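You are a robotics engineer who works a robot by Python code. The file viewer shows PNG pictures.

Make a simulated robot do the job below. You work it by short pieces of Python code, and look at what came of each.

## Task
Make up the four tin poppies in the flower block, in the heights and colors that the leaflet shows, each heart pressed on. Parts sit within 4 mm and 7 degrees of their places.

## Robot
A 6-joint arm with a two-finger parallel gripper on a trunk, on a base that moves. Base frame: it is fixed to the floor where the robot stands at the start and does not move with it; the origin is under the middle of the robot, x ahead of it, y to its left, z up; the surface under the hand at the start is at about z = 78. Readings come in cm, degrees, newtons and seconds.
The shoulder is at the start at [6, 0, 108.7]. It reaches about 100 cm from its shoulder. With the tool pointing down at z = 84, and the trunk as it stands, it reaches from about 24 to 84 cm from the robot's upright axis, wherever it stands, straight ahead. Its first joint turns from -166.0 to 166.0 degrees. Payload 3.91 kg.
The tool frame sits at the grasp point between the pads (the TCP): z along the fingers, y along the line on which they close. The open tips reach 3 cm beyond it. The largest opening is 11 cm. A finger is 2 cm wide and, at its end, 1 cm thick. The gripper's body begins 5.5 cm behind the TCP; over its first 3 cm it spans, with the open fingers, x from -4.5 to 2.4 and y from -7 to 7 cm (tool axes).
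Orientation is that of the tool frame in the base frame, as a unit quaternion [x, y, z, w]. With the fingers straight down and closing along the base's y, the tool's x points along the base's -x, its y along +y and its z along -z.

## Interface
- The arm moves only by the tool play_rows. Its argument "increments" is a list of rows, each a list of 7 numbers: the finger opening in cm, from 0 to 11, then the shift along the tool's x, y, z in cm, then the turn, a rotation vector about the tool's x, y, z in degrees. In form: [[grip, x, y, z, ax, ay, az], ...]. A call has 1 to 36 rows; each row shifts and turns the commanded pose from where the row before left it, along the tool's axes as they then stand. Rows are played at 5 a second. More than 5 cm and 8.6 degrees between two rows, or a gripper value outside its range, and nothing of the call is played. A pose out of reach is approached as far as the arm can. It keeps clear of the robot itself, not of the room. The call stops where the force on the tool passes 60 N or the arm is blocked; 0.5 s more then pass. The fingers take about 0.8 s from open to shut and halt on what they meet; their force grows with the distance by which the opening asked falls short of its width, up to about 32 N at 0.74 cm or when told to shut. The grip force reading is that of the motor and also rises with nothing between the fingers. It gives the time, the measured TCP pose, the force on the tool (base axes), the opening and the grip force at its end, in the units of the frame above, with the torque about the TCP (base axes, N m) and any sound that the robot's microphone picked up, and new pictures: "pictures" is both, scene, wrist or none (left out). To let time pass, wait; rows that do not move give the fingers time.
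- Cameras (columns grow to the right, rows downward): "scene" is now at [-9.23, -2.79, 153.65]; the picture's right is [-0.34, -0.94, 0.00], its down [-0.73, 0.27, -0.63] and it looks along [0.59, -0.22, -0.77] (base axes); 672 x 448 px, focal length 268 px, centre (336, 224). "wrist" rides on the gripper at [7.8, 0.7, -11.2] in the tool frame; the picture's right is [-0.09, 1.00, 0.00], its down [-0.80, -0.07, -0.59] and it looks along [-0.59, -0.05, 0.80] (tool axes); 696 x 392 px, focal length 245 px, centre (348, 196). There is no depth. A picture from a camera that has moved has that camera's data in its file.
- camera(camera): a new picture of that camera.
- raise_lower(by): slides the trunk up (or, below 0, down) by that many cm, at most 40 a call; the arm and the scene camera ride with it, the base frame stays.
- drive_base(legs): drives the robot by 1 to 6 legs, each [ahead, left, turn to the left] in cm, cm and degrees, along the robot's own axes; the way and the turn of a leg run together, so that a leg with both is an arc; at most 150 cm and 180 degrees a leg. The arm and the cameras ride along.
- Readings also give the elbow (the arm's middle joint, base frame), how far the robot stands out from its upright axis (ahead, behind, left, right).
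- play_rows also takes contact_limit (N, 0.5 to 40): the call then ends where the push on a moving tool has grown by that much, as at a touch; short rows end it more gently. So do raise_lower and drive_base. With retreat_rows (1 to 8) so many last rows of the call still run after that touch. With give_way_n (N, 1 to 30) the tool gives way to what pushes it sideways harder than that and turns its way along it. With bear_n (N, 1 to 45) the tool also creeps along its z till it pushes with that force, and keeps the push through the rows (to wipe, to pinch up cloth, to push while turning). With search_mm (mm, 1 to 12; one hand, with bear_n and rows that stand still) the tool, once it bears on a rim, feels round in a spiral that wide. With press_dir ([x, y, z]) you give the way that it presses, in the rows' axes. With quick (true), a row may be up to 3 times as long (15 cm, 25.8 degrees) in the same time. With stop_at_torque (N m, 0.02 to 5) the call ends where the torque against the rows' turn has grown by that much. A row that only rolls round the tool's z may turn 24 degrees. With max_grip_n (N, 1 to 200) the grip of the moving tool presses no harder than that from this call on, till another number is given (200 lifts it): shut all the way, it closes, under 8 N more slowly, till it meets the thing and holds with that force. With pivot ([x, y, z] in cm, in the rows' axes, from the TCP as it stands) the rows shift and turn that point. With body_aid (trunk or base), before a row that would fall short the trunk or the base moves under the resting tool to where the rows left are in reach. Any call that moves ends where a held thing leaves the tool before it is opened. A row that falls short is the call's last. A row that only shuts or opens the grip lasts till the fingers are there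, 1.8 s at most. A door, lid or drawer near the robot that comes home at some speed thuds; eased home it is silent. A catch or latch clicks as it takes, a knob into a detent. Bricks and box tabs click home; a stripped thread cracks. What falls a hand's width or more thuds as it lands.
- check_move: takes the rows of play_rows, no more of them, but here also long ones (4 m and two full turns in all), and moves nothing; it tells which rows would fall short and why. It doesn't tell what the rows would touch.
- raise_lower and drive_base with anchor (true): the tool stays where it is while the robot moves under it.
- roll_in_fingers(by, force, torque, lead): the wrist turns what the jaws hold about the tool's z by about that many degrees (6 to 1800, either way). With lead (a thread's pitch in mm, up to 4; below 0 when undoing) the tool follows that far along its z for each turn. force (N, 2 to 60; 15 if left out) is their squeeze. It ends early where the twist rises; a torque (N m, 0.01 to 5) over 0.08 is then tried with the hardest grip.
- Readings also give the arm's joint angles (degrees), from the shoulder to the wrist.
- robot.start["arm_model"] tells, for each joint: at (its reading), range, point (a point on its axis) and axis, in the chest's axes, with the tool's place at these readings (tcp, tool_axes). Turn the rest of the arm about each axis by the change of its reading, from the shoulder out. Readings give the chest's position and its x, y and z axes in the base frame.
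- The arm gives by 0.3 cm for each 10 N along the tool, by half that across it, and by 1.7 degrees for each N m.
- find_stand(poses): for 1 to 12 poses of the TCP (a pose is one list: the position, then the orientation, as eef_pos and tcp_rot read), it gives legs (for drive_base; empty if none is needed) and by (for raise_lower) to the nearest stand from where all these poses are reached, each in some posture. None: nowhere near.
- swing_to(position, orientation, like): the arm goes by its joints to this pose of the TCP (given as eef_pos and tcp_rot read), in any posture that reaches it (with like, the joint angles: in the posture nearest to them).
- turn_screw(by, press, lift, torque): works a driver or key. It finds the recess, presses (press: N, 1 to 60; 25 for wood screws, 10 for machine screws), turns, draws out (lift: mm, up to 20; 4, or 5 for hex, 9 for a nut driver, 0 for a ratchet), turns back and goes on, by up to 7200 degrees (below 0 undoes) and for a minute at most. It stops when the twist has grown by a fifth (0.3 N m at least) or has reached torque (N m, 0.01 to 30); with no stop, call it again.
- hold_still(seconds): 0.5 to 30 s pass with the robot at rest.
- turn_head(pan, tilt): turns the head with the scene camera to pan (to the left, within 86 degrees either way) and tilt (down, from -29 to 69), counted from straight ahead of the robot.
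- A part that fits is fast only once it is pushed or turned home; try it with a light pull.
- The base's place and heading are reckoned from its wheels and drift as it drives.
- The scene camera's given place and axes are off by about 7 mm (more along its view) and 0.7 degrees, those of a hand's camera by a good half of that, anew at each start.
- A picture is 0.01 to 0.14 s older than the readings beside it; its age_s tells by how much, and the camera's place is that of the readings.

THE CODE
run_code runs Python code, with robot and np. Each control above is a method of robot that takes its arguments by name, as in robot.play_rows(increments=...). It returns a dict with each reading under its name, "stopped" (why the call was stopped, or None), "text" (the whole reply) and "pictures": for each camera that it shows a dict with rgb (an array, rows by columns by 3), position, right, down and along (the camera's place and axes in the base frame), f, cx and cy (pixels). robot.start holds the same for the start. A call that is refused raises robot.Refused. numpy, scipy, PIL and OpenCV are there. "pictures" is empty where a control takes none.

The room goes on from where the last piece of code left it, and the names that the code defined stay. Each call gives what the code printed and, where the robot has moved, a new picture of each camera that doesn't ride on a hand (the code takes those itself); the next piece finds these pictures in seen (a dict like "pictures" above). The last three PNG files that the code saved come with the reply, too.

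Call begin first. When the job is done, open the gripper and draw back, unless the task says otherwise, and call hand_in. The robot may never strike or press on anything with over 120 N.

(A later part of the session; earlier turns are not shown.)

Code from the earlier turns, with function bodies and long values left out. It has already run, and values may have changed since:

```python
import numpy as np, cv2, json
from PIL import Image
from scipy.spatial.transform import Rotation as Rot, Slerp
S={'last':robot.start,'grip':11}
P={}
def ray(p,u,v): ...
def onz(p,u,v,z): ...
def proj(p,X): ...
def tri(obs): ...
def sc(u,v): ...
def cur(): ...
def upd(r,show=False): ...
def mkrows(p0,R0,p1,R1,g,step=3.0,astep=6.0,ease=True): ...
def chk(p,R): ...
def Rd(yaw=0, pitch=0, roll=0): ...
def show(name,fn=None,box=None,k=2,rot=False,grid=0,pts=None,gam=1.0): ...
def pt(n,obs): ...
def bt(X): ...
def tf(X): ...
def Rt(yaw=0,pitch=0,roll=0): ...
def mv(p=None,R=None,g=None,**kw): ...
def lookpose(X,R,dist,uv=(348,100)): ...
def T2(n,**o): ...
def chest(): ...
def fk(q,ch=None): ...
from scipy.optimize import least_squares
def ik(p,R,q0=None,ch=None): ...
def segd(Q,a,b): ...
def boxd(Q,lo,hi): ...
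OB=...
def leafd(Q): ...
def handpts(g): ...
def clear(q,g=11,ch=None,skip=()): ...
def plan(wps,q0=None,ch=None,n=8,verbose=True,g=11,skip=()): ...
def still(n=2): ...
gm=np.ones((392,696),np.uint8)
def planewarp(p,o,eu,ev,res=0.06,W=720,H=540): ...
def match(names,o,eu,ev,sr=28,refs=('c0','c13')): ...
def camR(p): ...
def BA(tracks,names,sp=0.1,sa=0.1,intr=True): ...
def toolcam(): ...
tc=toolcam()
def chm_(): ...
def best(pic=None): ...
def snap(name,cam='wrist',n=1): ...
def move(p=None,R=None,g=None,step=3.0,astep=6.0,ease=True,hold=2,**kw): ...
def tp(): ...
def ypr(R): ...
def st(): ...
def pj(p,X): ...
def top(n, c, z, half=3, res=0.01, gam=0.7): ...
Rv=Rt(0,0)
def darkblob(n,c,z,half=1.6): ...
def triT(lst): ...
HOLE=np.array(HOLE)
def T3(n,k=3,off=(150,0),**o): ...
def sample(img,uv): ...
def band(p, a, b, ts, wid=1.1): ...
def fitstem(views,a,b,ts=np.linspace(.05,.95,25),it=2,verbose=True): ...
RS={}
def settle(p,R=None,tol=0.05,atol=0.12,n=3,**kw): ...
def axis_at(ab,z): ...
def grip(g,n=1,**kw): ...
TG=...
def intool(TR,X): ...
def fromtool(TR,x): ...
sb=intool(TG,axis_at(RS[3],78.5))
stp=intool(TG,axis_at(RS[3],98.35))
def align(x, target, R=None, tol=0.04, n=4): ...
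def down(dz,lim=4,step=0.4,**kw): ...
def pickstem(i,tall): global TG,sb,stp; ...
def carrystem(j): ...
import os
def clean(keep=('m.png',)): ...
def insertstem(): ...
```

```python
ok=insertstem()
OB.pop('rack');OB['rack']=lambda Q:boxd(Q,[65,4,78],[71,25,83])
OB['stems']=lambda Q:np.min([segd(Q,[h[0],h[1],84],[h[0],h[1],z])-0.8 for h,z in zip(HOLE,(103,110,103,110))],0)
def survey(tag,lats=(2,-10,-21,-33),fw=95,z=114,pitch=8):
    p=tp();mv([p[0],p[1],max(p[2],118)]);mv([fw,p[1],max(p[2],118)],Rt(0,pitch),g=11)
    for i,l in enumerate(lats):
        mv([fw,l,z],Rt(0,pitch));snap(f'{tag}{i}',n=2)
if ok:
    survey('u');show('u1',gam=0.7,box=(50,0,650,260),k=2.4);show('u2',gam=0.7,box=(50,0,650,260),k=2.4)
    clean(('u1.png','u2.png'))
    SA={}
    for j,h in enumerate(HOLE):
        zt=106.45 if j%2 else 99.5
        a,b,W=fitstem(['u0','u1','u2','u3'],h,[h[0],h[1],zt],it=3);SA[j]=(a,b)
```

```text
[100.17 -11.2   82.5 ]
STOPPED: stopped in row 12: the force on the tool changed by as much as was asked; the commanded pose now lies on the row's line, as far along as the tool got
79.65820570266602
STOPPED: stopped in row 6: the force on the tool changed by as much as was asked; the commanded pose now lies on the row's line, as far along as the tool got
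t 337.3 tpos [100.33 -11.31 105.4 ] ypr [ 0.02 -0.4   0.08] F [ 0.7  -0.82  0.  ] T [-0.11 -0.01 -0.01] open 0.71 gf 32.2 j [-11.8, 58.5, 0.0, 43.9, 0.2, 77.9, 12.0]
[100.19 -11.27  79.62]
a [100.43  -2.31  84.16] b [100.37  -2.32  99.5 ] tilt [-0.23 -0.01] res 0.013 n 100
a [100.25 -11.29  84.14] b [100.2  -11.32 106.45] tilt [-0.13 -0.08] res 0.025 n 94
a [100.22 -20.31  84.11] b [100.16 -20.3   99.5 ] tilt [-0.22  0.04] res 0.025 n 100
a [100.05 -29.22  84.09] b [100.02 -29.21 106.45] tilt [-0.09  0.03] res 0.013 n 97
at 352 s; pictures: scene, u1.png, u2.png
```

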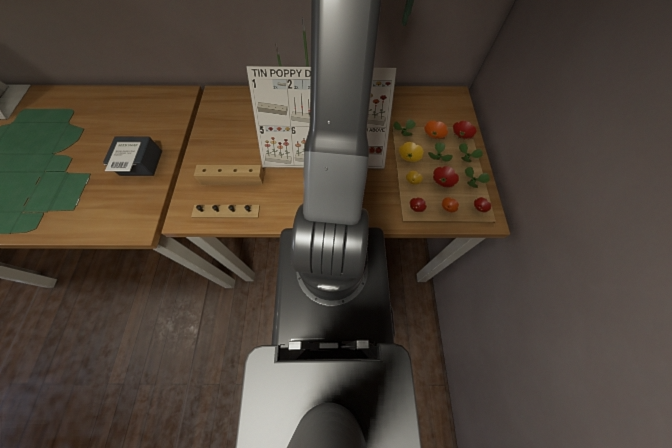

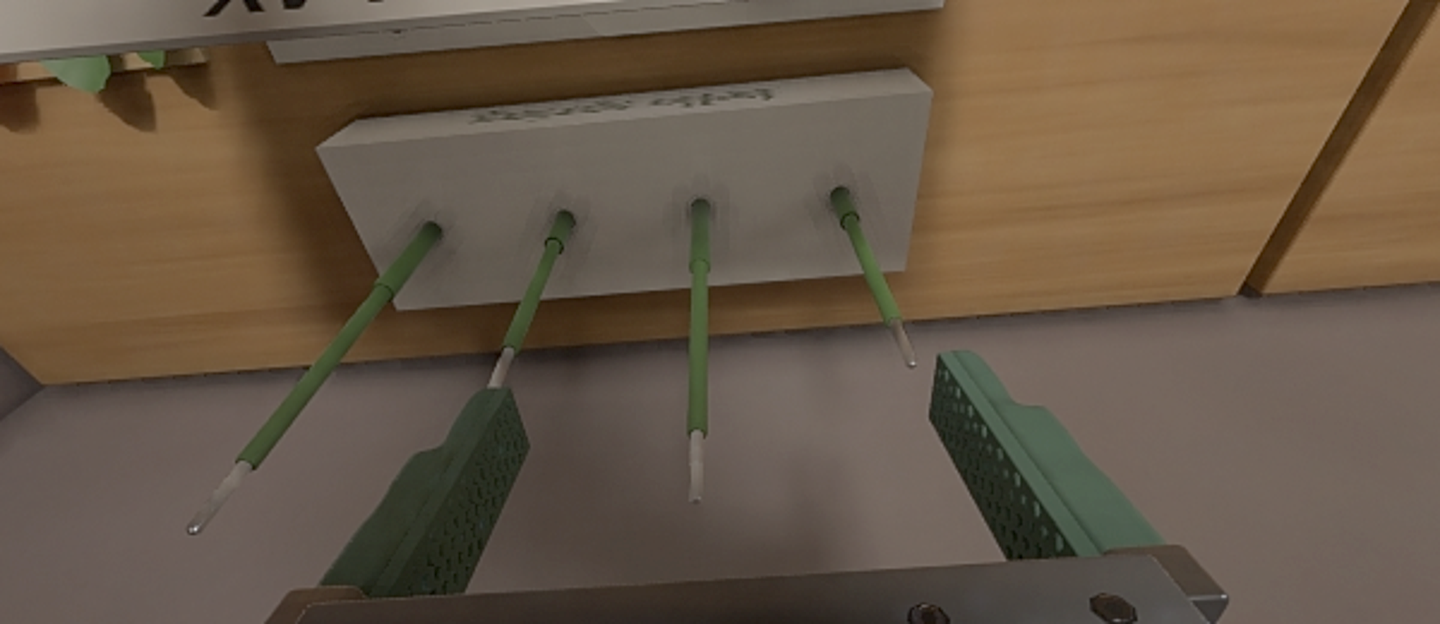

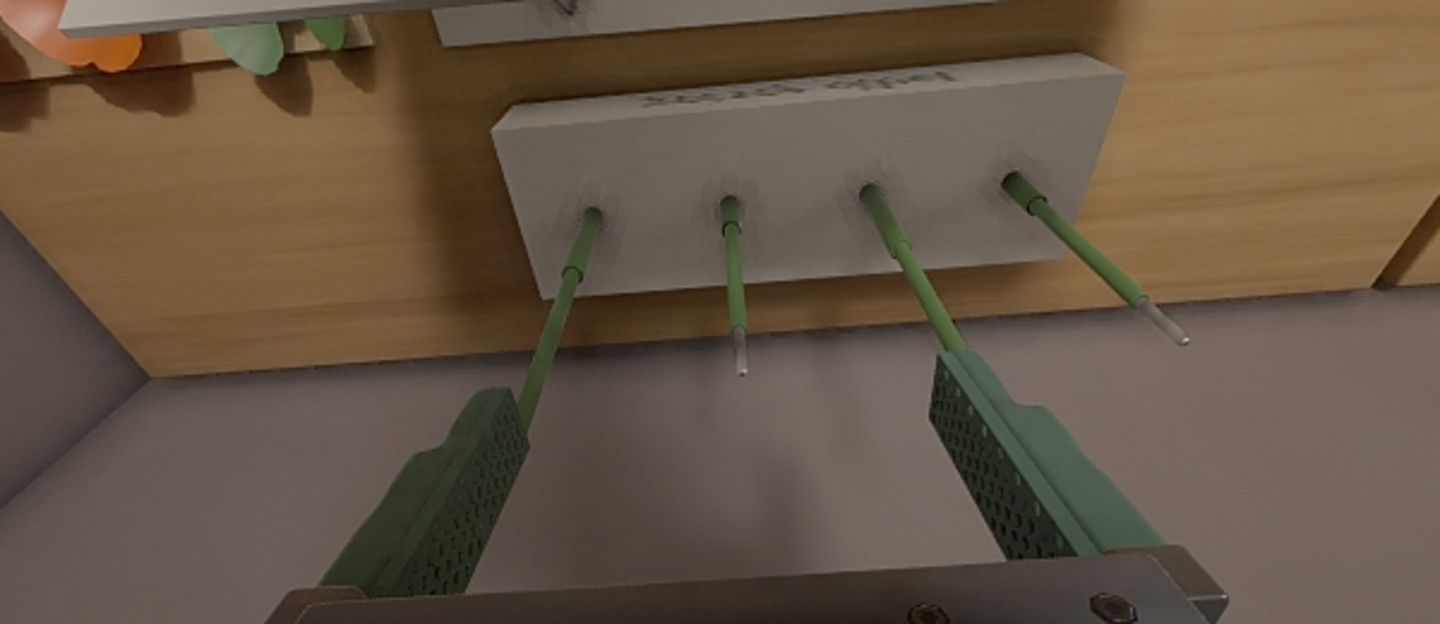

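```python
T3('tip4',k=2.4,off=(50,0),u1=(193,531),u3=(0,0)) if False else None
T3('tip1',k=2.4,off=(50,0),u1=(911,364),u2=(1185,341))
T3('gt1',k=2.4,off=(50,0),u1=(895,320),u2=(1140,302))
T3('sh1',k=2.4,off=(50,0),u1=(850,221),u2=(1037,206))
mv([92,-45,116],Rv)
wps=[([86,-52,112],Rv),([88,-54,99],Rv),([79,-60,97],Rv),([70,-61,97],Rv),([70,-50,97],Rv),([60,-60,97],Rv),([60,-47,97],Rv)]
ok,_,cm=plan(wps)
if ok and cm[0]>3:
    for i,(p,R) in enumerate(wps):
        mv(p,R);snap(f'v{i}',n=2)
    for k in('v1','v2','v3'):show(k,gam=0.7,box=(130,0,600,260),k=3,grid=20)
```

```text
tip1 [100.22  -2.46 103.17] [-0. -0. -0.  0.]
gt1 [100.41  -2.26  99.52] [ 0.   0.6  0.  -0.6]
sh1 [100.3   -2.39  88.3 ] [ 0.   0.3  0.  -0.3]
[ 86. -52. 112.] err 0.00 dq 1 q [ 26.  47.  54.  -0.  78. -25.] clear 7.7 leaflet
[ 88. -54.  99.] err 0.00 dq 2 q [ 27.  59.  54.  -0.  67. -26.] clear 8.4 leaflet
[ 79. -60.  97.] err 0.00 dq 1 q [ 35.  56.  64.  -0.  60. -35.] clear 8.4 rwall
[ 70. -61.  97.] err 0.00 dq 2 q [ 42.  50.  76.  -0.  53. -41.] clear 7.4 rwall
[ 70. -50.  97.] err 0.00 dq 2 q [ 32.  44.  91.  -0.  45. -31.] clear 8.8 rwall
[ 60. -60.  97.] err 0.00 dq 2 q [ 48.  44.  90.   0.  46. -48.] clear 8.4 rwall
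[ 60. -47.  97.] err 0.00 dq 2 q [ 36.  36. 108.  -0.  36. -35.] clear 10.0 rwall
at 369 s; pictures: scene, v1.png, v2.png, v3.png
```

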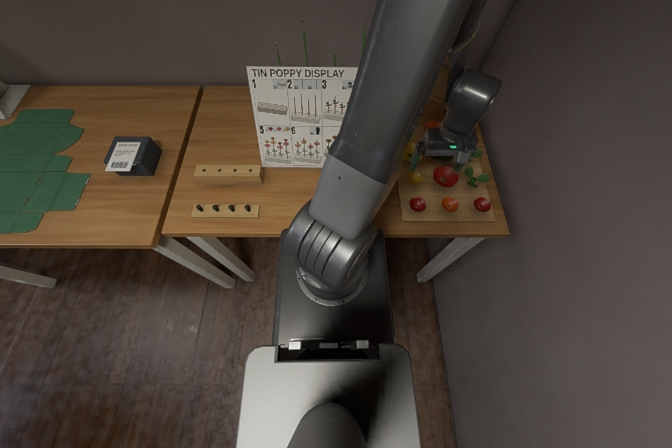

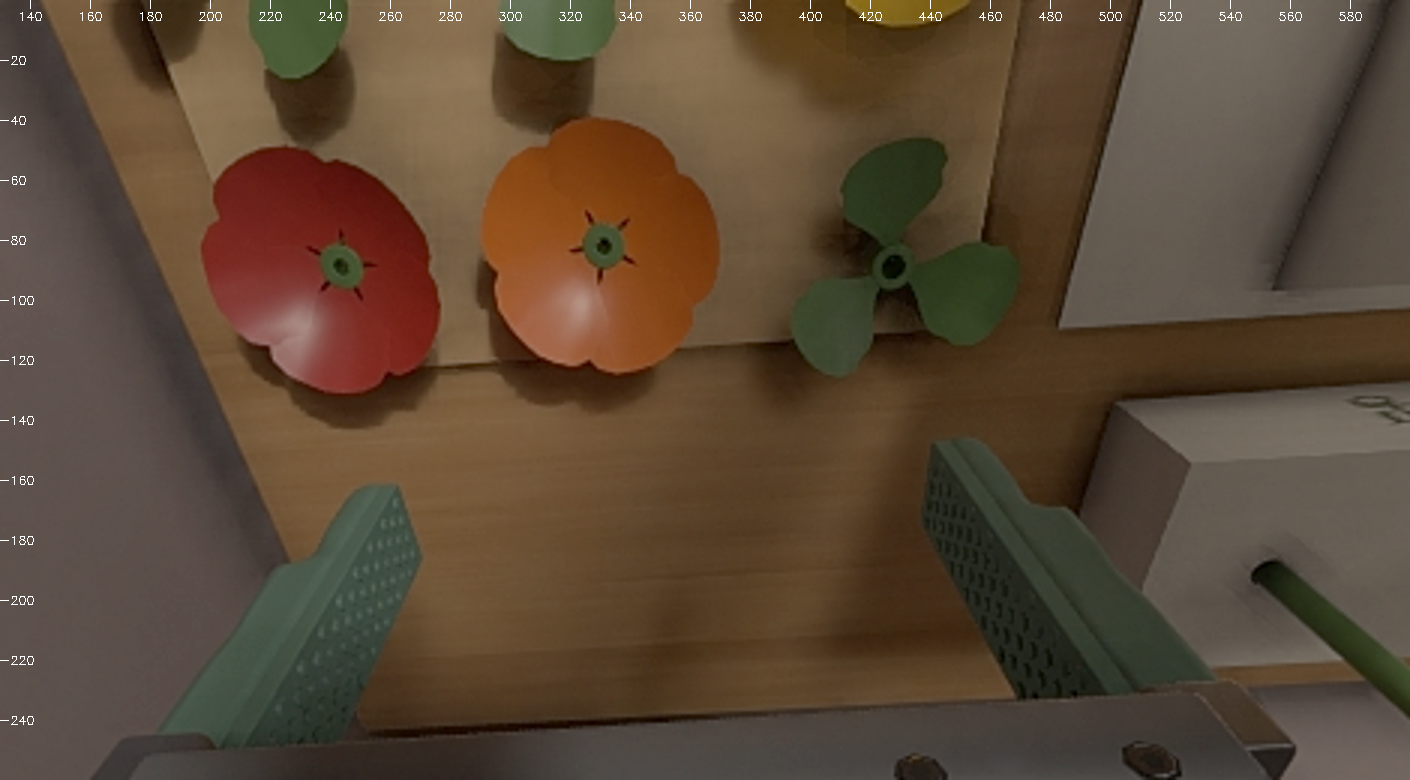

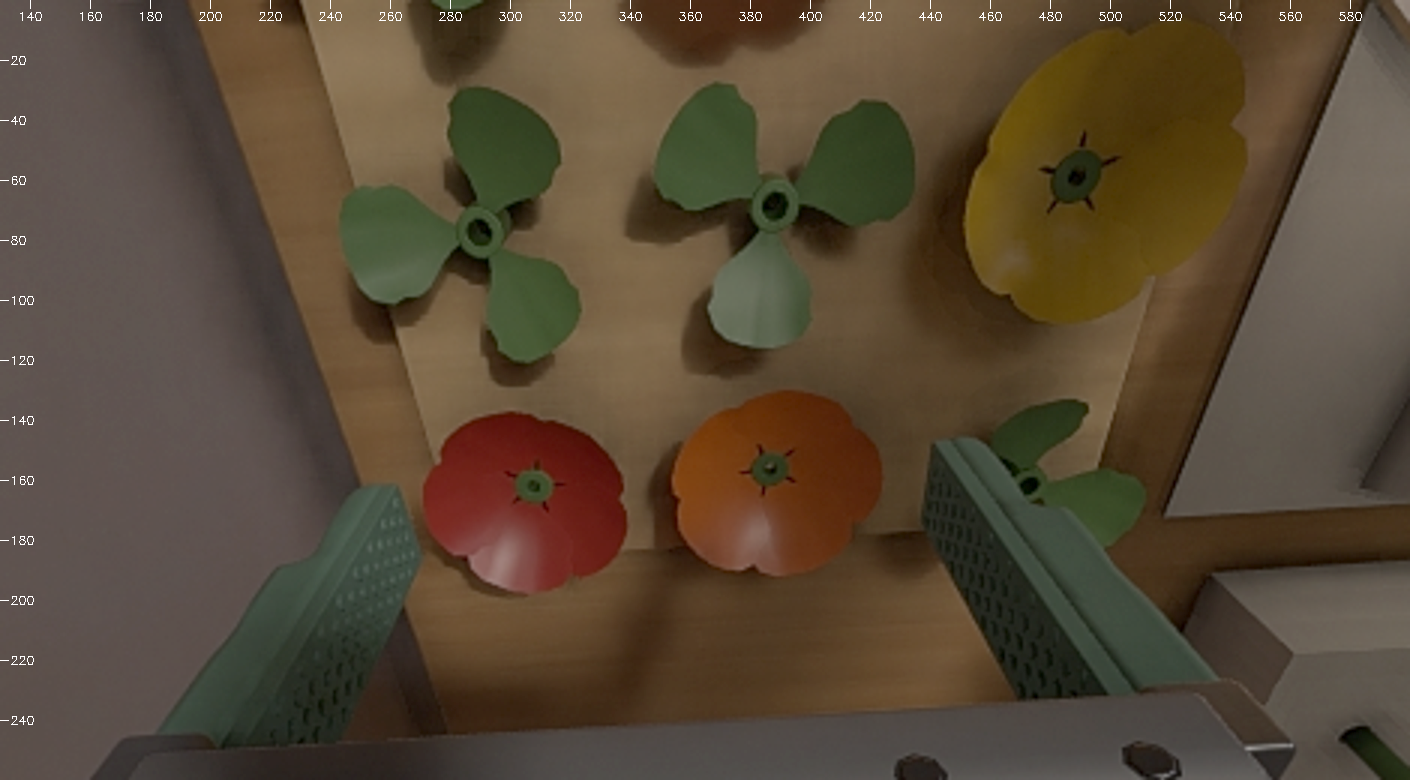

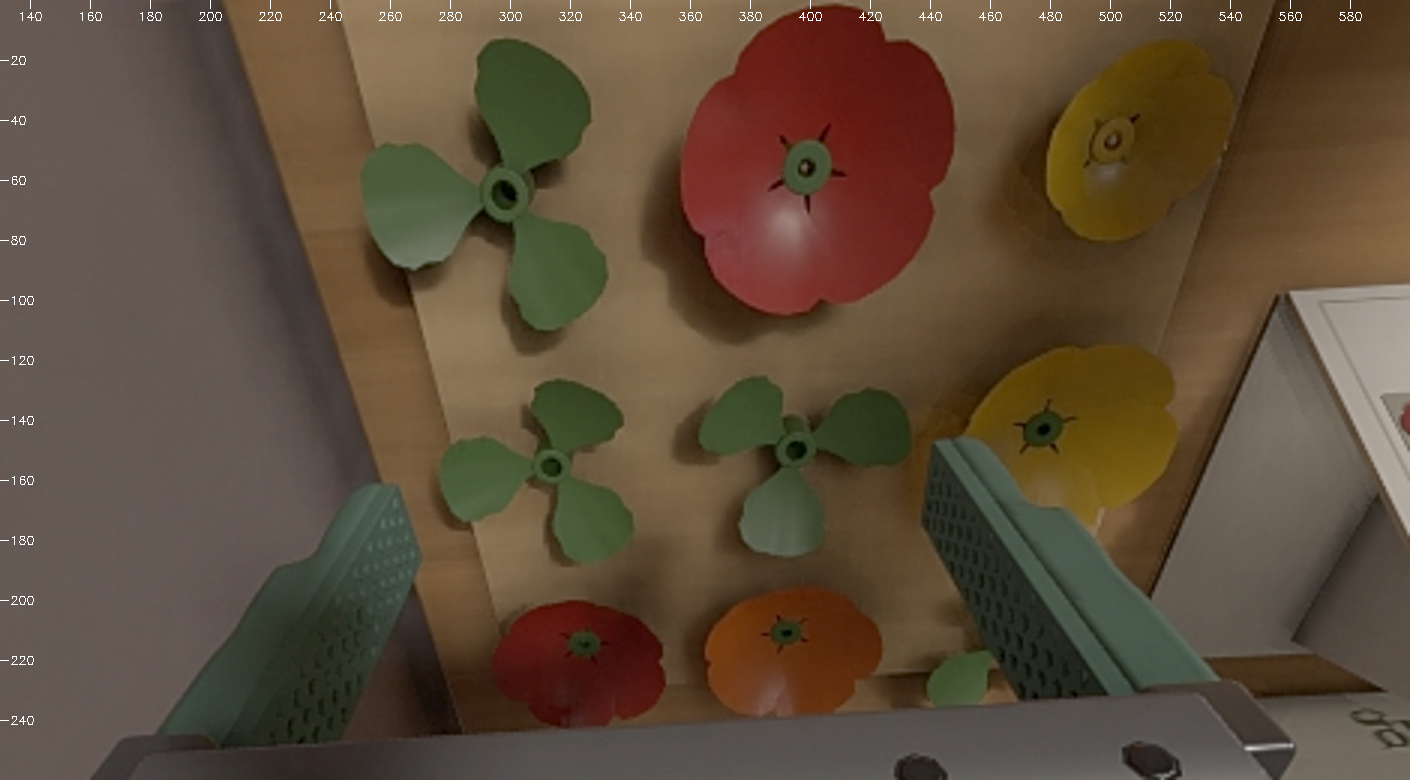

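```python
o_=(130,0)
PT={}
PT['L1']=T3('L1(76,-54)',off=o_,v2=(774,204),v3=(796,449))
PT['L2']=T3('L2(76,-64)',off=o_,v2=(479,232),v3=(551,466))
PT['L4']=T3('L4(86,-44)',off=o_,v1=(893,266),v2=(1028,485))
PT['BR1']=T3('BR far',off=o_,v1=(341,266),v2=(534,486),v3=(584,644))
PT['BO']=T3('BO',off=o_,v1=(603,246),v2=(770,469),v3=(787,633))
PT['BY']=T3('BY',off=o_,v2=(1077,177),v3=(1043,429))
z=PT['L1'][2]
PT['L3']=tf(onz(P['v3'],130+505/3,193/3,z));PT['BR2']=tf(onz(P['v3'],130+807/3,167/3,PT['BO'][2]));print(PT['L3'],PT['BR2'])
def multi(c,views,zs,half=5,res=0.025):
    return np.vstack([np.hstack([top(n,c,z,half,res)[0] for n in views]) for z in zs])
Image.fromarray(multi(PT['L1'],['v2','v3','v4'],[z+0.0,z+1.0,z+1.8])).save('m.png');clean()
```

```text
L1(76,-54) [ 75.75 -55.93  80.55] [-0.2  0.   0.1 -0. ]
L2(76,-64) [ 75.7  -65.93  80.46] [-0.4  0.1  0.3 -0.1]
L4(86,-44) [ 87.36 -45.31  80.44] [ 0.3 -0.2 -0.3  0.2]
BR far [ 85.68 -66.02  80.14] [ 0.4 -0.3 -0.5  0.3  0.2  0. ]
BO [ 85.81 -56.04  80.15] [ 0.5 -0.4 -0.4  0.3 -0.  -0. ]
BY [ 75.94 -45.91  80.08] [-0.4  0.1  0.3  0. ]
[ 65.66 -65.79  80.55] [ 65.8  -55.82  80.15]
at 369 s; pictures: m.png
```

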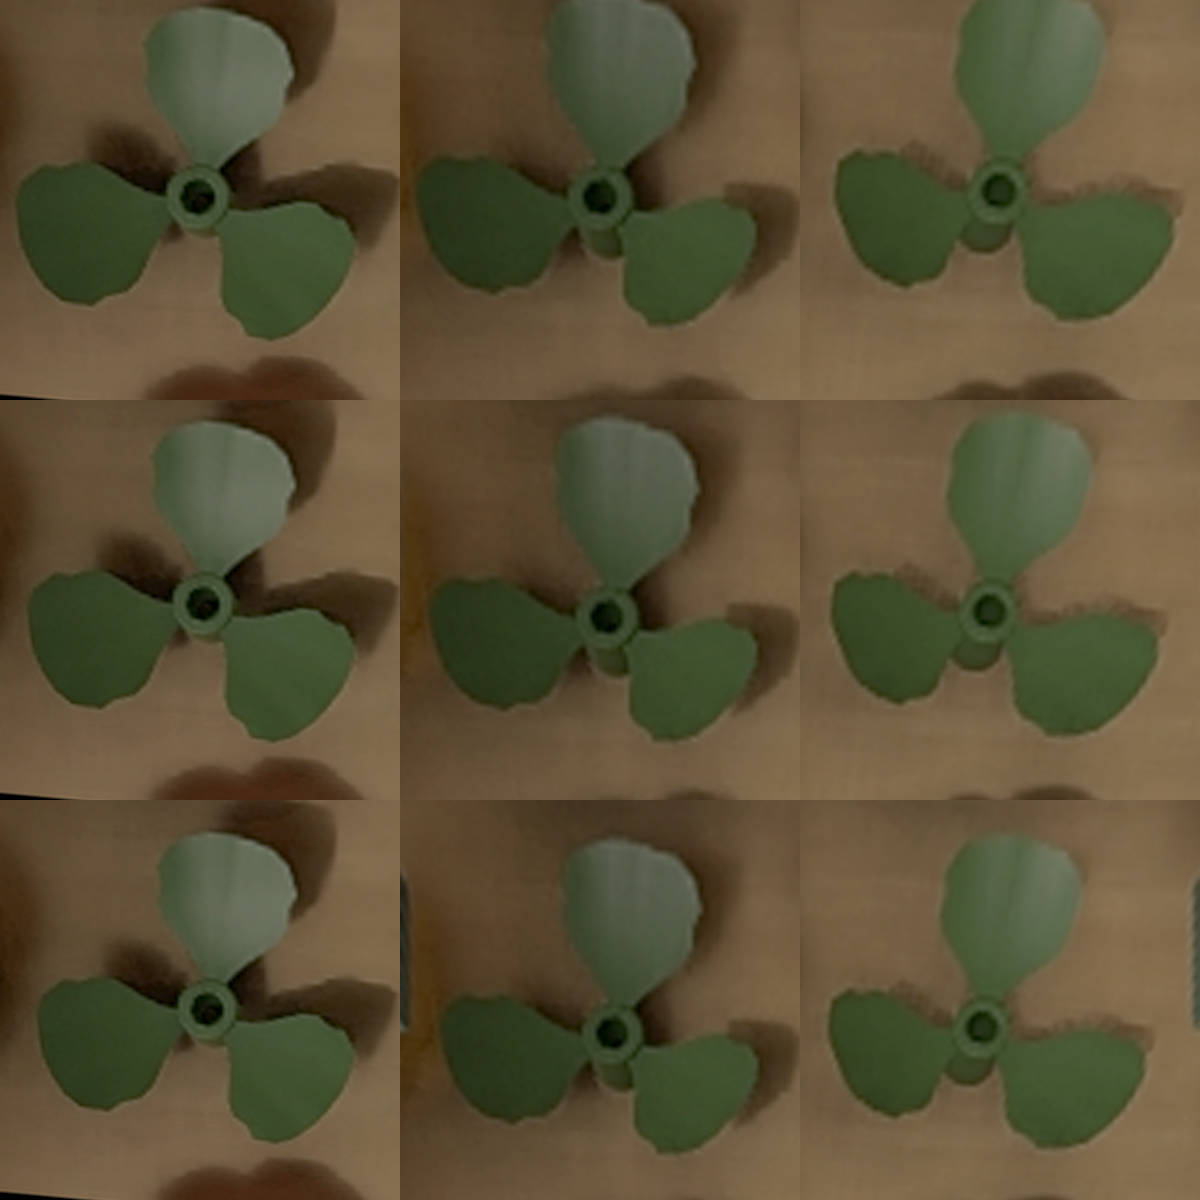

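```python
from scipy import ndimage as ndi
from scipy.interpolate import CubicSpline
def sdf(mask,k=4):
    return ((ndi.distance_transform_edt(~mask)-ndi.distance_transform_edt(mask))/k).astype(np.float32)
def up(n,k=4):return cv2.resize(P[n]['rgb'][:260].astype(np.float32),None,fx=k,fy=k,interpolation=cv2.INTER_CUBIC)
SD={}
def gsdf(n):
    if ('g',n) not in SD or SD[('g',n)][0] is not P[n]:
        a=cv2.GaussianBlur(up(n),(0,0),1.5);g=(a[...,1]-a[...,0])
        SD[('g',n)]=(P[n],sdf(g>-7))
    return SD[('g',n)][1]
def lookup(D,uv,k=4):return ndi.map_coordinates(D,[uv[:,1]*k-.5,uv[:,0]*k-.5],order=1,mode='nearest')
PH=np.radians(np.linspace(-140,140,15))
def blade(sh,n=43):
    ph=np.linspace(PH[0],PH[-1],n);rho=CubicSpline(PH,sh[:15])(ph)
    x=2.8+rho*np.cos(ph);y=rho*np.sin(ph);r=x-2.8
    z=sh[15]+sh[16]*r+sh[17]*r*r+sh[18]*y+sh[19]*y*y
    return np.c_[x,y,z]
def leafpts(pose,sh):
    B=blade(sh);L=np.vstack([Rot.from_euler('z',120*i,degrees=True).apply(B) for i in range(3)])
    return pose[:3]+(Rot.from_rotvec(np.radians([pose[4],pose[5],0]))*Rot.from_euler('z',pose[3],degrees=True)).apply(L)
def vis(n,uv):
    ok=(uv[:,0]>2)&(uv[:,0]<693)&(uv[:,1]>2)&(uv[:,1]<235);u=np.clip(uv.astype(int),0,[695,391])
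    return ok&((gm[u[:,1],u[:,0]]>0)|(P[n].get('open',11)<10))
LV={'L1':['v2','v3','v4','v5'],'L2':['v2','v3','v4'],'L3':['v3','v4','v5'],'L4':['v0','v1']}
LP={'L1':np.r_[PT['L1'],-10,0,0],'L2':np.r_[PT['L2'],30,0,0],'L3':np.r_[PT['L3'],30,0,0],'L4':np.r_[PT['L4'],-40,0,0]}
sh=np.r_[np.full(15,1.55),1.1,0.5,0,0,0]
def lres(k,pose,sh,V=None):
    X=leafpts(pose,sh);out=[]
    for n in LV[k]:
        uv=pj(P[n],X);m=vis(n,pj(P[n],leafpts(LP[k],sh0)));out.append(lookup(gsdf(n),uv)[m])
    return np.concatenate(out)
sh0=sh.copy()
for k in LP:
    c=[(np.abs(lres(k,np.r_[LP[k][:3],y,0,0],sh)).mean(),y) for y in range(-60,60,3)];LP[k][3]=min(c)[1]
def f(x):
    return np.concatenate([lres(k,np.r_[x[20+3*i:22+3*i],80.5,x[22+3*i],0,0],x[:20]) for i,k in enumerate(LP)]+[20*(x[:15]-x[:15][::-1])])
x0=np.r_[sh,np.concatenate([LP[k][[0,1,3]] for k in LP])]
s_=least_squares(f,x0,loss='soft_l1',f_scale=0.5,diff_step=None,x_scale=1.0,jac='3-point');sh=s_.x[:20];print(np.median(np.abs(s_.fun)),sh)
for i,k in enumerate(LP):
    p0=np.r_[s_.x[20+3*i:22+3*i],80.5,s_.x[22+3*i],0,0];LP[k]=p0
    print(k,p0,least_squares(lambda p:lres(k,p,sh),p0,loss='soft_l1',f_scale=0.5).x)
print(blade(sh)[21:])
a=show('v2',box=(230,10,450,130),k=6,gam=.7,pts=np.vstack([pj(P['v2'],leafpts(LP[k],sh)) for k in('L1','L2')]));clean(('v2.png',))
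```

```text
0.44018131494522095 [ 1.66  1.72  1.79  1.84  1.89  1.74  1.6   1.55  1.61  1.74  1.89  1.84
  1.78  1.73  1.67 -0.12  0.44  0.26  0.03  0.2 ]
L1 [ 75.92 -55.94  80.5  -10.38   0.     0.  ] [ 75.93 -55.94  80.5  -10.35   0.17  -0.63]
L2 [ 75.8  -65.95  80.5   29.56   0.     0.  ] [ 75.8  -65.95  80.51  29.56  -0.02  -0.01]
L3 [ 65.85 -65.84  80.5   29.38   0.     0.  ] [ 65.87 -65.87  80.45  29.4   -0.06  -0.18]
L4 [ 87.45 -45.37  80.5  -50.63   0.     0.  ] [ 87.44 -45.38  80.54 -50.66  -0.17  -0.16]
[[4.35 0.   1.19]
 [4.35 0.18 1.2 ]
 [4.34 0.37 1.21]
 [4.32 0.55 1.22]
 [4.27 0.74 1.22]
 [4.21 0.93 1.22]
 [4.13 1.12 1.21]
 [4.04 1.31 1.21]
 [3.91 1.49 1.18]
 [3.75 1.64 1.12]
 [3.55 1.74 1.02]
 [3.34 1.79 0.89]
 [3.12 1.81 0.76]
 [2.91 1.81 0.65]
 [2.7  1.79 0.54]
 [2.49 1.75 0.45]
 [2.29 1.69 0.36]
 [2.11 1.61 0.27]
 [1.93 1.5  0.2 ]
 [1.78 1.37 0.13]
 [1.64 1.23 0.07]
 [1.52 1.07 0.01]]
at 369 s; pictures: v2.png
```

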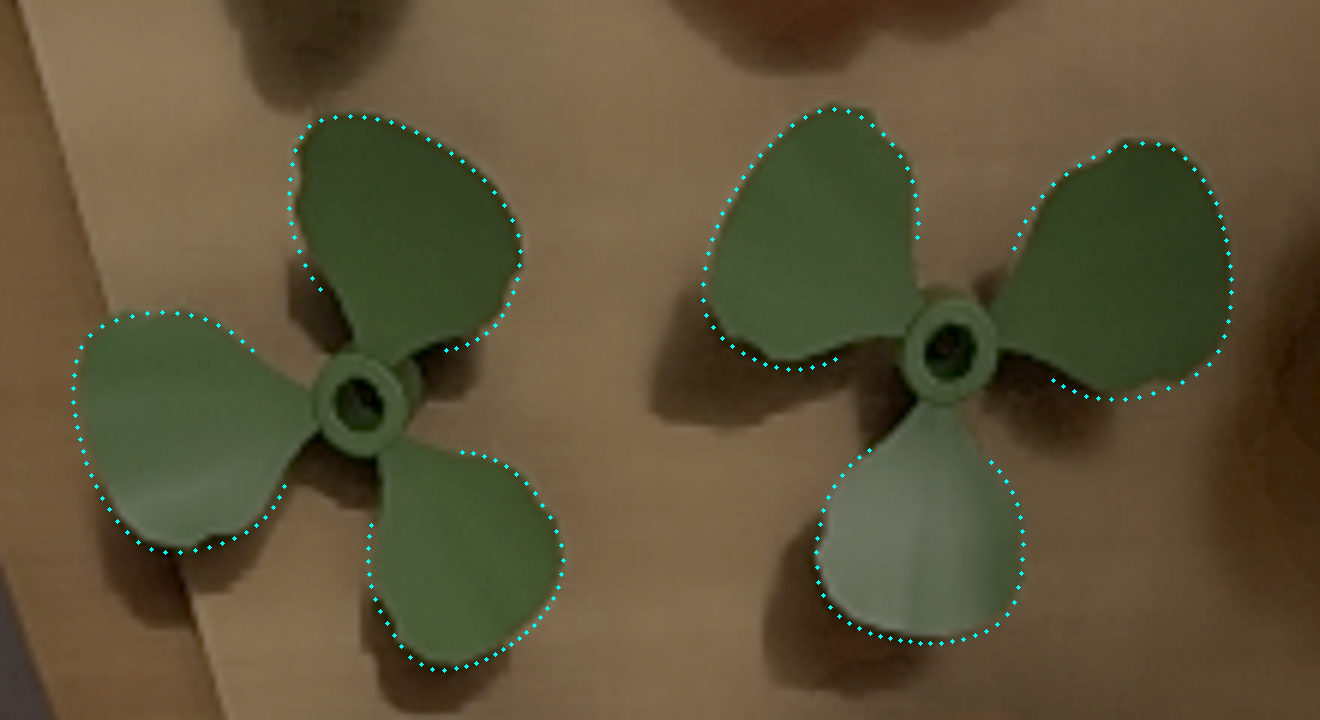

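```python
def leafgrasp(k,r=3.3,z=83.4):
    p=LP[k];y=np.radians(p[3]);return np.array([p[0]+r*np.cos(y),p[1]+r*np.sin(y),z]),Rt(p[3],0)
g0,Rg=leafgrasp('L1')
wps=[([66,-52,100],Rv),(g0+[0,0,12],Rg),(g0+[0,0,4],Rg),(g0,Rg)]
plan(wps,g=4.8,skip=('tray','table'))
mv(*wps[0],g=4.8);mv(*wps[1]);mv(*wps[2]);settle(*wps[2]);snap('g0')
r=mv(g0,Rg,step=0.6,contact_limit=3);st()
snap('g1',n=2)
Image.fromarray(np.hstack([show(k,box=(260,60,440,250),k=4,gam=0.7,pts=pj(P[k],leafpts(LP['L1'],sh))) for k in('g0','g1')])).save('m.png');clean()
```

```text
[ 66. -52. 100.] err 0.00 dq 2 q [ 36.  39.  93.  -0.  48. -36.] clear 16.5 rwall
[ 79.16 -56.53  95.4 ] err 0.00 dq 3 q [ 32.  55.  69.  -0.  56. -22.] clear 11.3 rwall
[ 79.16 -56.53  87.4 ] err 0.00 dq 1 q [ 32.  63.  69.  -0.  48. -22.] clear 11.3 rwall
[ 79.16 -56.53  83.4 ] err 0.00 dq 1 q [ 32.  67.  68.  -0.  45. -22.] clear 11.3 rwall
t 379.6 tpos [ 79.05 -56.52  83.46] ypr [-10.27   0.19   0.11] F [ 0.1  -0.28 -0.5 ] T [-0.03  0.01  0.01] open 4.83 gf 0.0 j [32.7, 67.1, 0.0, 68.5, 0.3, 44.2, -22.4]
at 380 s; pictures: scene, m.png
```

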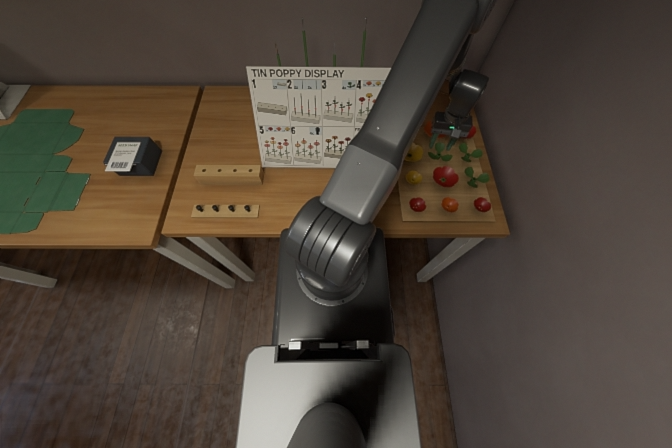

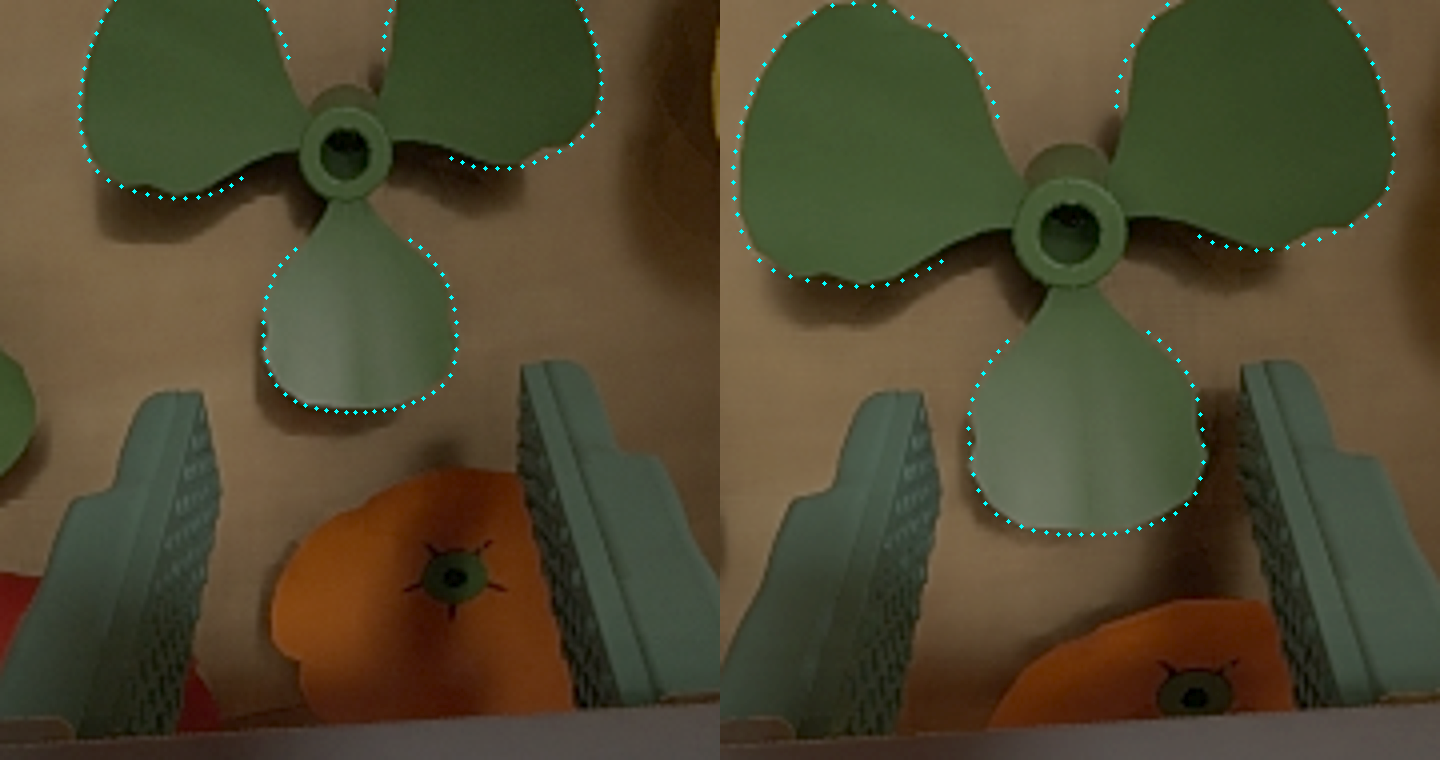

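```python
grip(3.9);grip(0,3,max_grip_n=12);still(3);st();snap('g2',n=2);TG=best()
r=down(-1.0,4,0.2);st()
r=down(-3.0,4,0.4);st();snap('g3',n=2)
def leaf_in_tool(k,TG):
    X=leafpts(LP[k],sh);return np.array([intool(TG,x) for x in X]),intool(TG,LP[k][:3])
LX,hub=leaf_in_tool('L1',TG);print(hub)
Image.fromarray(np.hstack([show(k,box=(260,40,440,250),k=4,gam=0.7,pts=proj(tc,np.vstack([LX,hub]))) for k in('g2','g3')])).save('m.png');clean()
```

```text
t 383.2 tpos [ 79.   -56.55  83.43] ypr [-10.67  -0.03   0.26] F [ 0.13 -0.06  0.  ] T [-0.02  0.    0.01] open 3.6 gf 9.8 j [32.8, 67.2, 0.0, 68.3, 0.4, 44.6, -22.2]
t 384.7 tpos [ 79.07 -56.44  84.52] ypr [-10.5    0.22   0.24] F [-0.06 -0.44  0.2 ] T [0.01 0.03 0.  ] open 3.6 gf 10.0 j [32.7, 65.9, 0.0, 68.9, 0.5, 45.0, -22.3]
t 387.0 tpos [ 79.09 -56.51  87.5 ] ypr [-10.49   0.28   0.14] F [ 0.38 -0.5   0.8 ] T [ 0.04 -0.03 -0.03] open 3.6 gf 10.0 j [32.7, 62.8, 0.0, 69.4, 0.4, 47.5, -22.2]
[3.14 0.02 2.93]
at 387 s; pictures: scene, m.png
```

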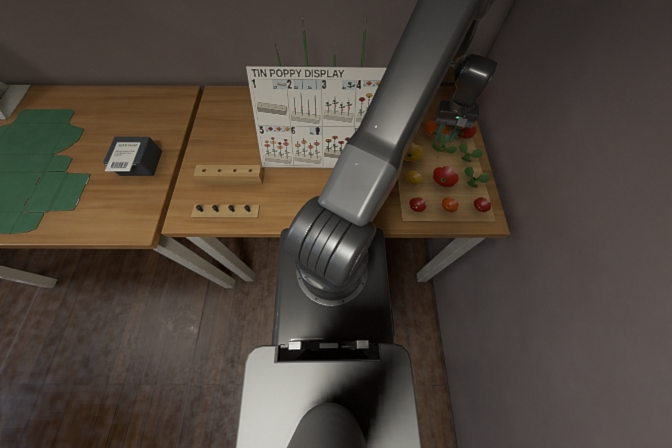

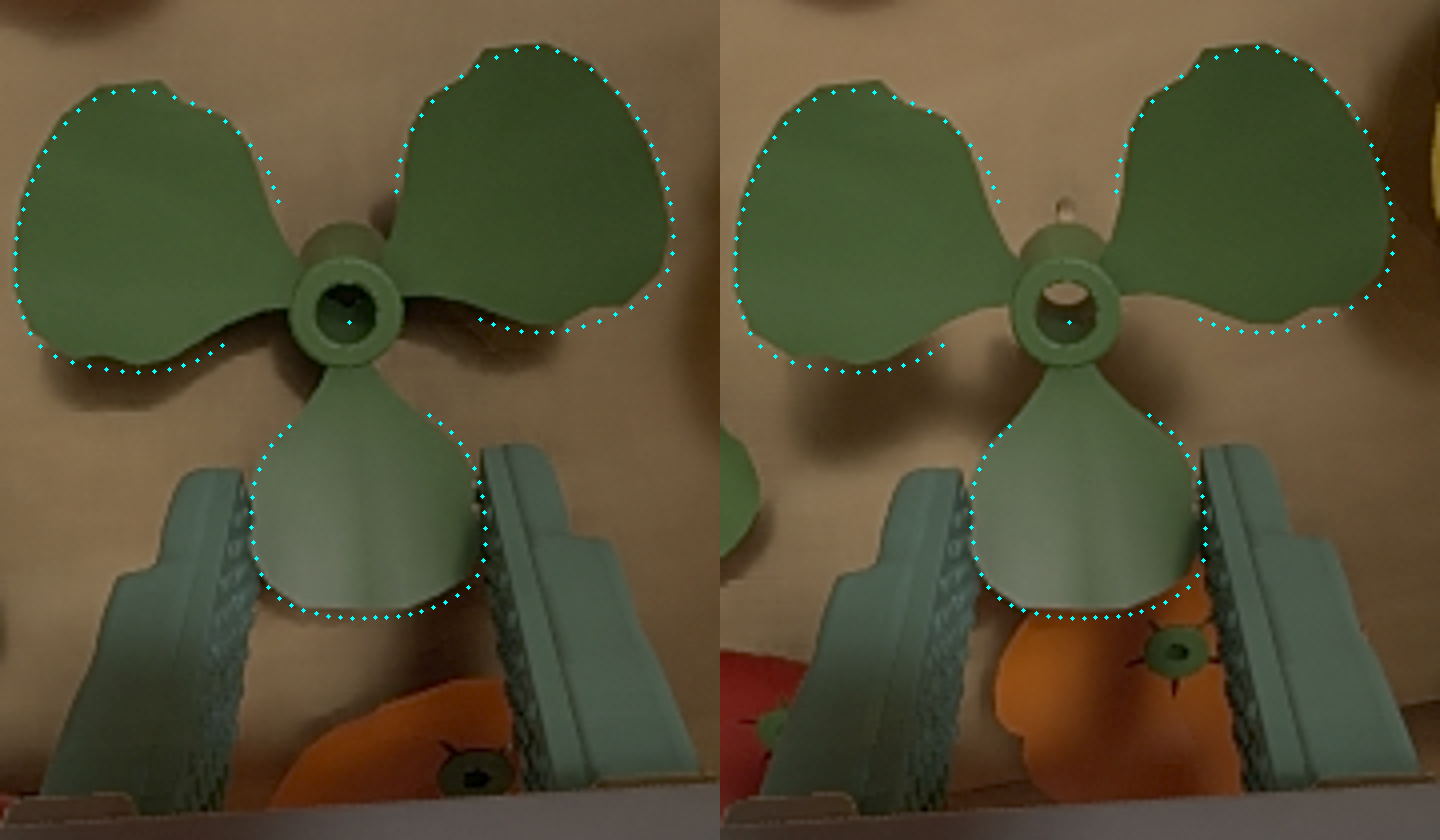

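```python
def tcam(n):return dict(tc,rgb=P[n]['rgb'])
def circfit(p,c,r,toworld=lambda X:X,ang=(0,360),dr=0.06,sign=None,sr=0.25):
    a=np.radians(np.linspace(ang[0],ang[1],72,endpoint=False));U=np.c_[np.cos(a),np.sin(a),0*a];img=cv2.GaussianBlur(p['rgb'].astype(np.float32),(0,0),0.5)
    def sc_(x):
        C=np.array([x[0],x[1],c[2]]);o=sample(img,proj(p,toworld(C+U*(x[2]+dr)))[None])[0];i=sample(img,proj(p,toworld(C+U*(x[2]-dr)))[None])[0]
        return np.mean(np.sqrt(np.linalg.norm(o-i,axis=1)+1e-3))
    best_=max((sc_([c[0]+dx,c[1]+dy,r]),dx,dy) for dx in np.arange(-sr,sr+.01,.03) for dy in np.arange(-sr,sr+.01,.03))
    from scipy.optimize import minimize
    x0=np.array([c[0]+best_[1],c[1]+best_[2],r])
    x=minimize(lambda x:-sc_(x),x0,method='Nelder-Mead',options=dict(initial_simplex=np.vstack([x0,x0+0.03*np.eye(3)]),xatol=1e-3)).x
    return np.array([x[0],x[1],c[2]]),x[2]
def circ(c,r,n=24):
    a=np.linspace(0,2*np.pi,n,endpoint=False);return np.array(c)+r*np.c_[np.cos(a),np.sin(a),0*a]
ci,ri=circfit(tcam('g3'),hub,0.43);co,ro=circfit(tcam('g3'),hub,0.78);print(ci,ri,co,ro)
hub=ci.copy();hubb=hub+[0,0,2.0]
TIP={j:axis_at(SA[j],110.1 if j%2 else 103.15) for j in range(4)};print(TIP)
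YB=-0.57
def above(j,x,R,dz):return TIP[j]+[0,0,dz]-tf(R.apply(x))
Rl=Rt(30+YB,0);p=tp()
t1=above(0,hubb,Rl,2.0)
wps=[([p[0],p[1],112],Rg),([80,-48,121],Rv),([94,-2,121],Rl),([t1[0],t1[1],117],Rl),(t1,Rl)]
ok,_,cm=plan(wps,g=3.6,skip=('tray',))
show('g3',box=(320,85,375,145),k=14,gam=.7,pts=proj(tc,np.vstack([circ(ci,ri),circ(co,ro),circ(hubb,ro),circ(hubb,ri)])));clean(('g3.png',))
```

```text
[3.25 0.   2.93] 0.44077317472124616 [ 3.28 -0.    2.93] 0.7775638166683898
{0: array([100.36,  -2.32, 103.15]), 1: array([100.19, -11.33, 110.1 ]), 2: array([100.15, -20.3 , 103.15]), 3: array([100.01, -29.21, 110.1 ])}
[ 79.09 -56.51 112.  ] err 0.00 dq 4 q [ 33.  43.  62.  -0.  75. -22.] clear 8.9 table
[ 80. -48. 121.] err 0.00 dq 1 q [ 25.  34.  62.  -0.  84. -24.] clear 12.4 rwall
[ 94.  -2. 121.] err 0.00 dq 8 q [-21.  46.  42.  -0.  92.  -8.] clear 9.3 stems
[103.19  -0.72 117.  ] err 0.00 dq 5 q [-20.  64.  14.  -0. 102. -10.] clear 4.0 backwall
[103.19  -0.72 110.08] err 0.00 dq 2 q [-20.  65.  24.  -0.  91. -10.] clear 4.0 backwall
at 387 s; pictures: g3.png
```

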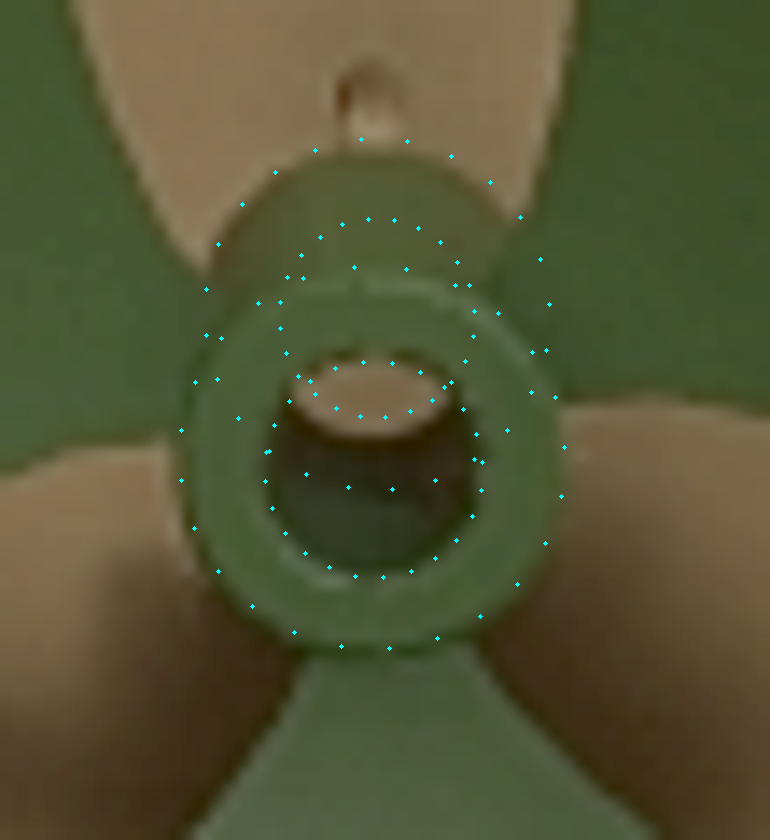

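```python
def ringtri(views,c,r):
    L=[(n,circfit(P[n],c,r,bt)[0]) for n in views];return triT(L)
X,e=ringtri(['v2','v3','v4','v5','g0','g1'],LP['L1'][:3],0.44);print(X,e.ravel(),intool(TG,X))
hubb=hub+[0,0,1.8];t1=above(0,hubb,Rl,2.0)
wps=[([p[0],p[1],112],Rg),([80,-48,121],Rv),([93,-1,121],Rl),([97,t1[1],113],Rl),(t1,Rl)]
ok,_,cm=plan(wps,g=3.6,skip=('tray',))
if ok:
    for w_ in wps:mv(*w_)
    align(hubb,TIP[0]+[0,0,2.0],Rl);st();snap('i0',n=2)
    show('i0',box=(300,50,400,150),k=9,gam=.6,pts=np.vstack([proj(tc,circ(ci,ri)),pj(P['i0'],np.array([TIP[0],axis_at(SA[0],99.5),axis_at(SA[0],88.2),HOLE[0]]))]));clean(('i0.png',))
```

```text
[ 75.84 -55.9   80.59] [-0.2  0.3  0.3  0.3 -0.2 -0.8  0.   0.2  0.1  0.2 -0.2  0. ] [3.23 0.05 2.84]
[ 79.09 -56.51 112.  ] err 0.00 dq 4 q [ 33.  43.  62.  -0.  75. -22.] clear 8.9 table
[ 80. -48. 121.] err 0.00 dq 1 q [ 25.  34.  62.  -0.  84. -24.] clear 12.4 rwall
[ 93.  -1. 121.] err 0.00 dq 8 q [-23.  45.  44.  -0.  91.  -7.] clear 10.0 stems
[ 97.    -0.72 113.  ] err 0.00 dq 1 q [-21.  53.  42.  -0.  85.  -8.] clear 6.3 stems
[103.19  -0.72 109.88] err 0.00 dq 3 q [-20.  65.  24.  -0.  91. -10.] clear 4.0 backwall
align err [-0.03 -0.01 -0.03]
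t 402.3 tpos [103.24  -0.7  109.9 ] ypr [29.39 -0.23  0.03] F [-0.09 -0.03 -0.5 ] T [ 0.02 -0.    0.  ] open 3.57 gf 10.0 j [-19.5, 64.9, 0.0, 23.8, 0.0, 91.4, -9.6]
at 402 s; pictures: scene, i0.png
```

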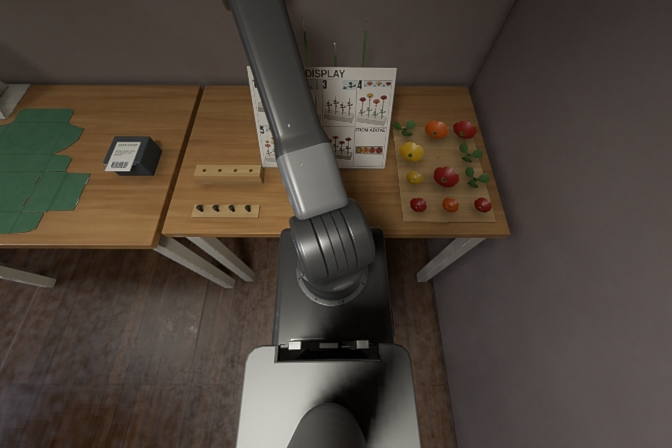

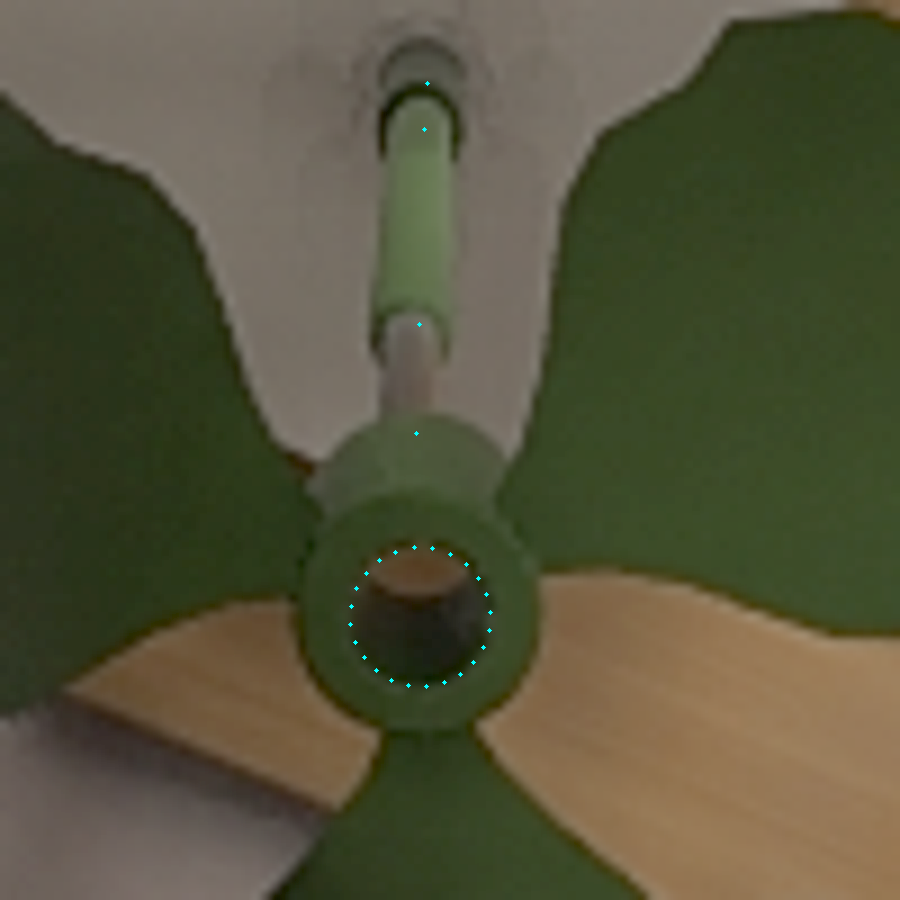

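```python
GT={0:99.55,1:106.5,2:99.55,3:106.5}
def stemring(n,j,rp=0.245,guess=None):
    p=P[n];TR=(p['T'],p['R']);c=intool(TR,axis_at(SA[j],GT[j])) if guess is None else guess
    q=tcam(n);rgb=q['rgb'].astype(np.float32);gr=(rgb[...,1]-0.5*(rgb[...,0]+rgb[...,2]))/(rgb.sum(2)+20)
    a=np.radians(np.linspace(-85,85,35));U=np.c_[np.cos(a),np.sin(a),0*a]
    def sc_(dx,dy):
        C=c+[dx,dy,0];ex=[C+[0,s_*1,-h_] for h_ in(.3,.6,.9) for s_ in(0,)]
        o=sample(gr,proj(q,C+U*(rp+.07))[None])[0];i=sample(gr,proj(q,C+U*(rp-.07))[None])[0]
        return (o-i).mean()
    g_=np.arange(-.4,.401,.01);_,dx,dy=max((sc_(dx,dy),dx,dy) for dx in g_[::2] for dy in g_[::2])
    _,dx,dy=max((sc_(dx+a_,dy+b_),dx+a_,dy+b_) for a_ in(-.01,0,.01) for b_ in(-.01,0,.01))
    return c+[dx,dy,0],c
cg,c0=stemring('i0',0);print(cg,c0,hub)
u,v=proj(tc,cg)
show('i0',box=(u-14,v-14,u+14,v+14),k=28,gam=.6,pts=proj(tc,np.vstack([circ(cg,.245),circ(cg,.37)])));clean(('i0.png',))
for n in('u0','u1','u2','u3'):
    X=P[n]
print(fromtool((P['i0']['T'],P['i0']['R']),cg))
```

```text
[ 3.21 -0.14 10.36] [ 3.33 -0.06 10.36] [3.25 0.   2.93]
[100.51  -2.33  99.55]
at 402 s; pictures: i0.png
```

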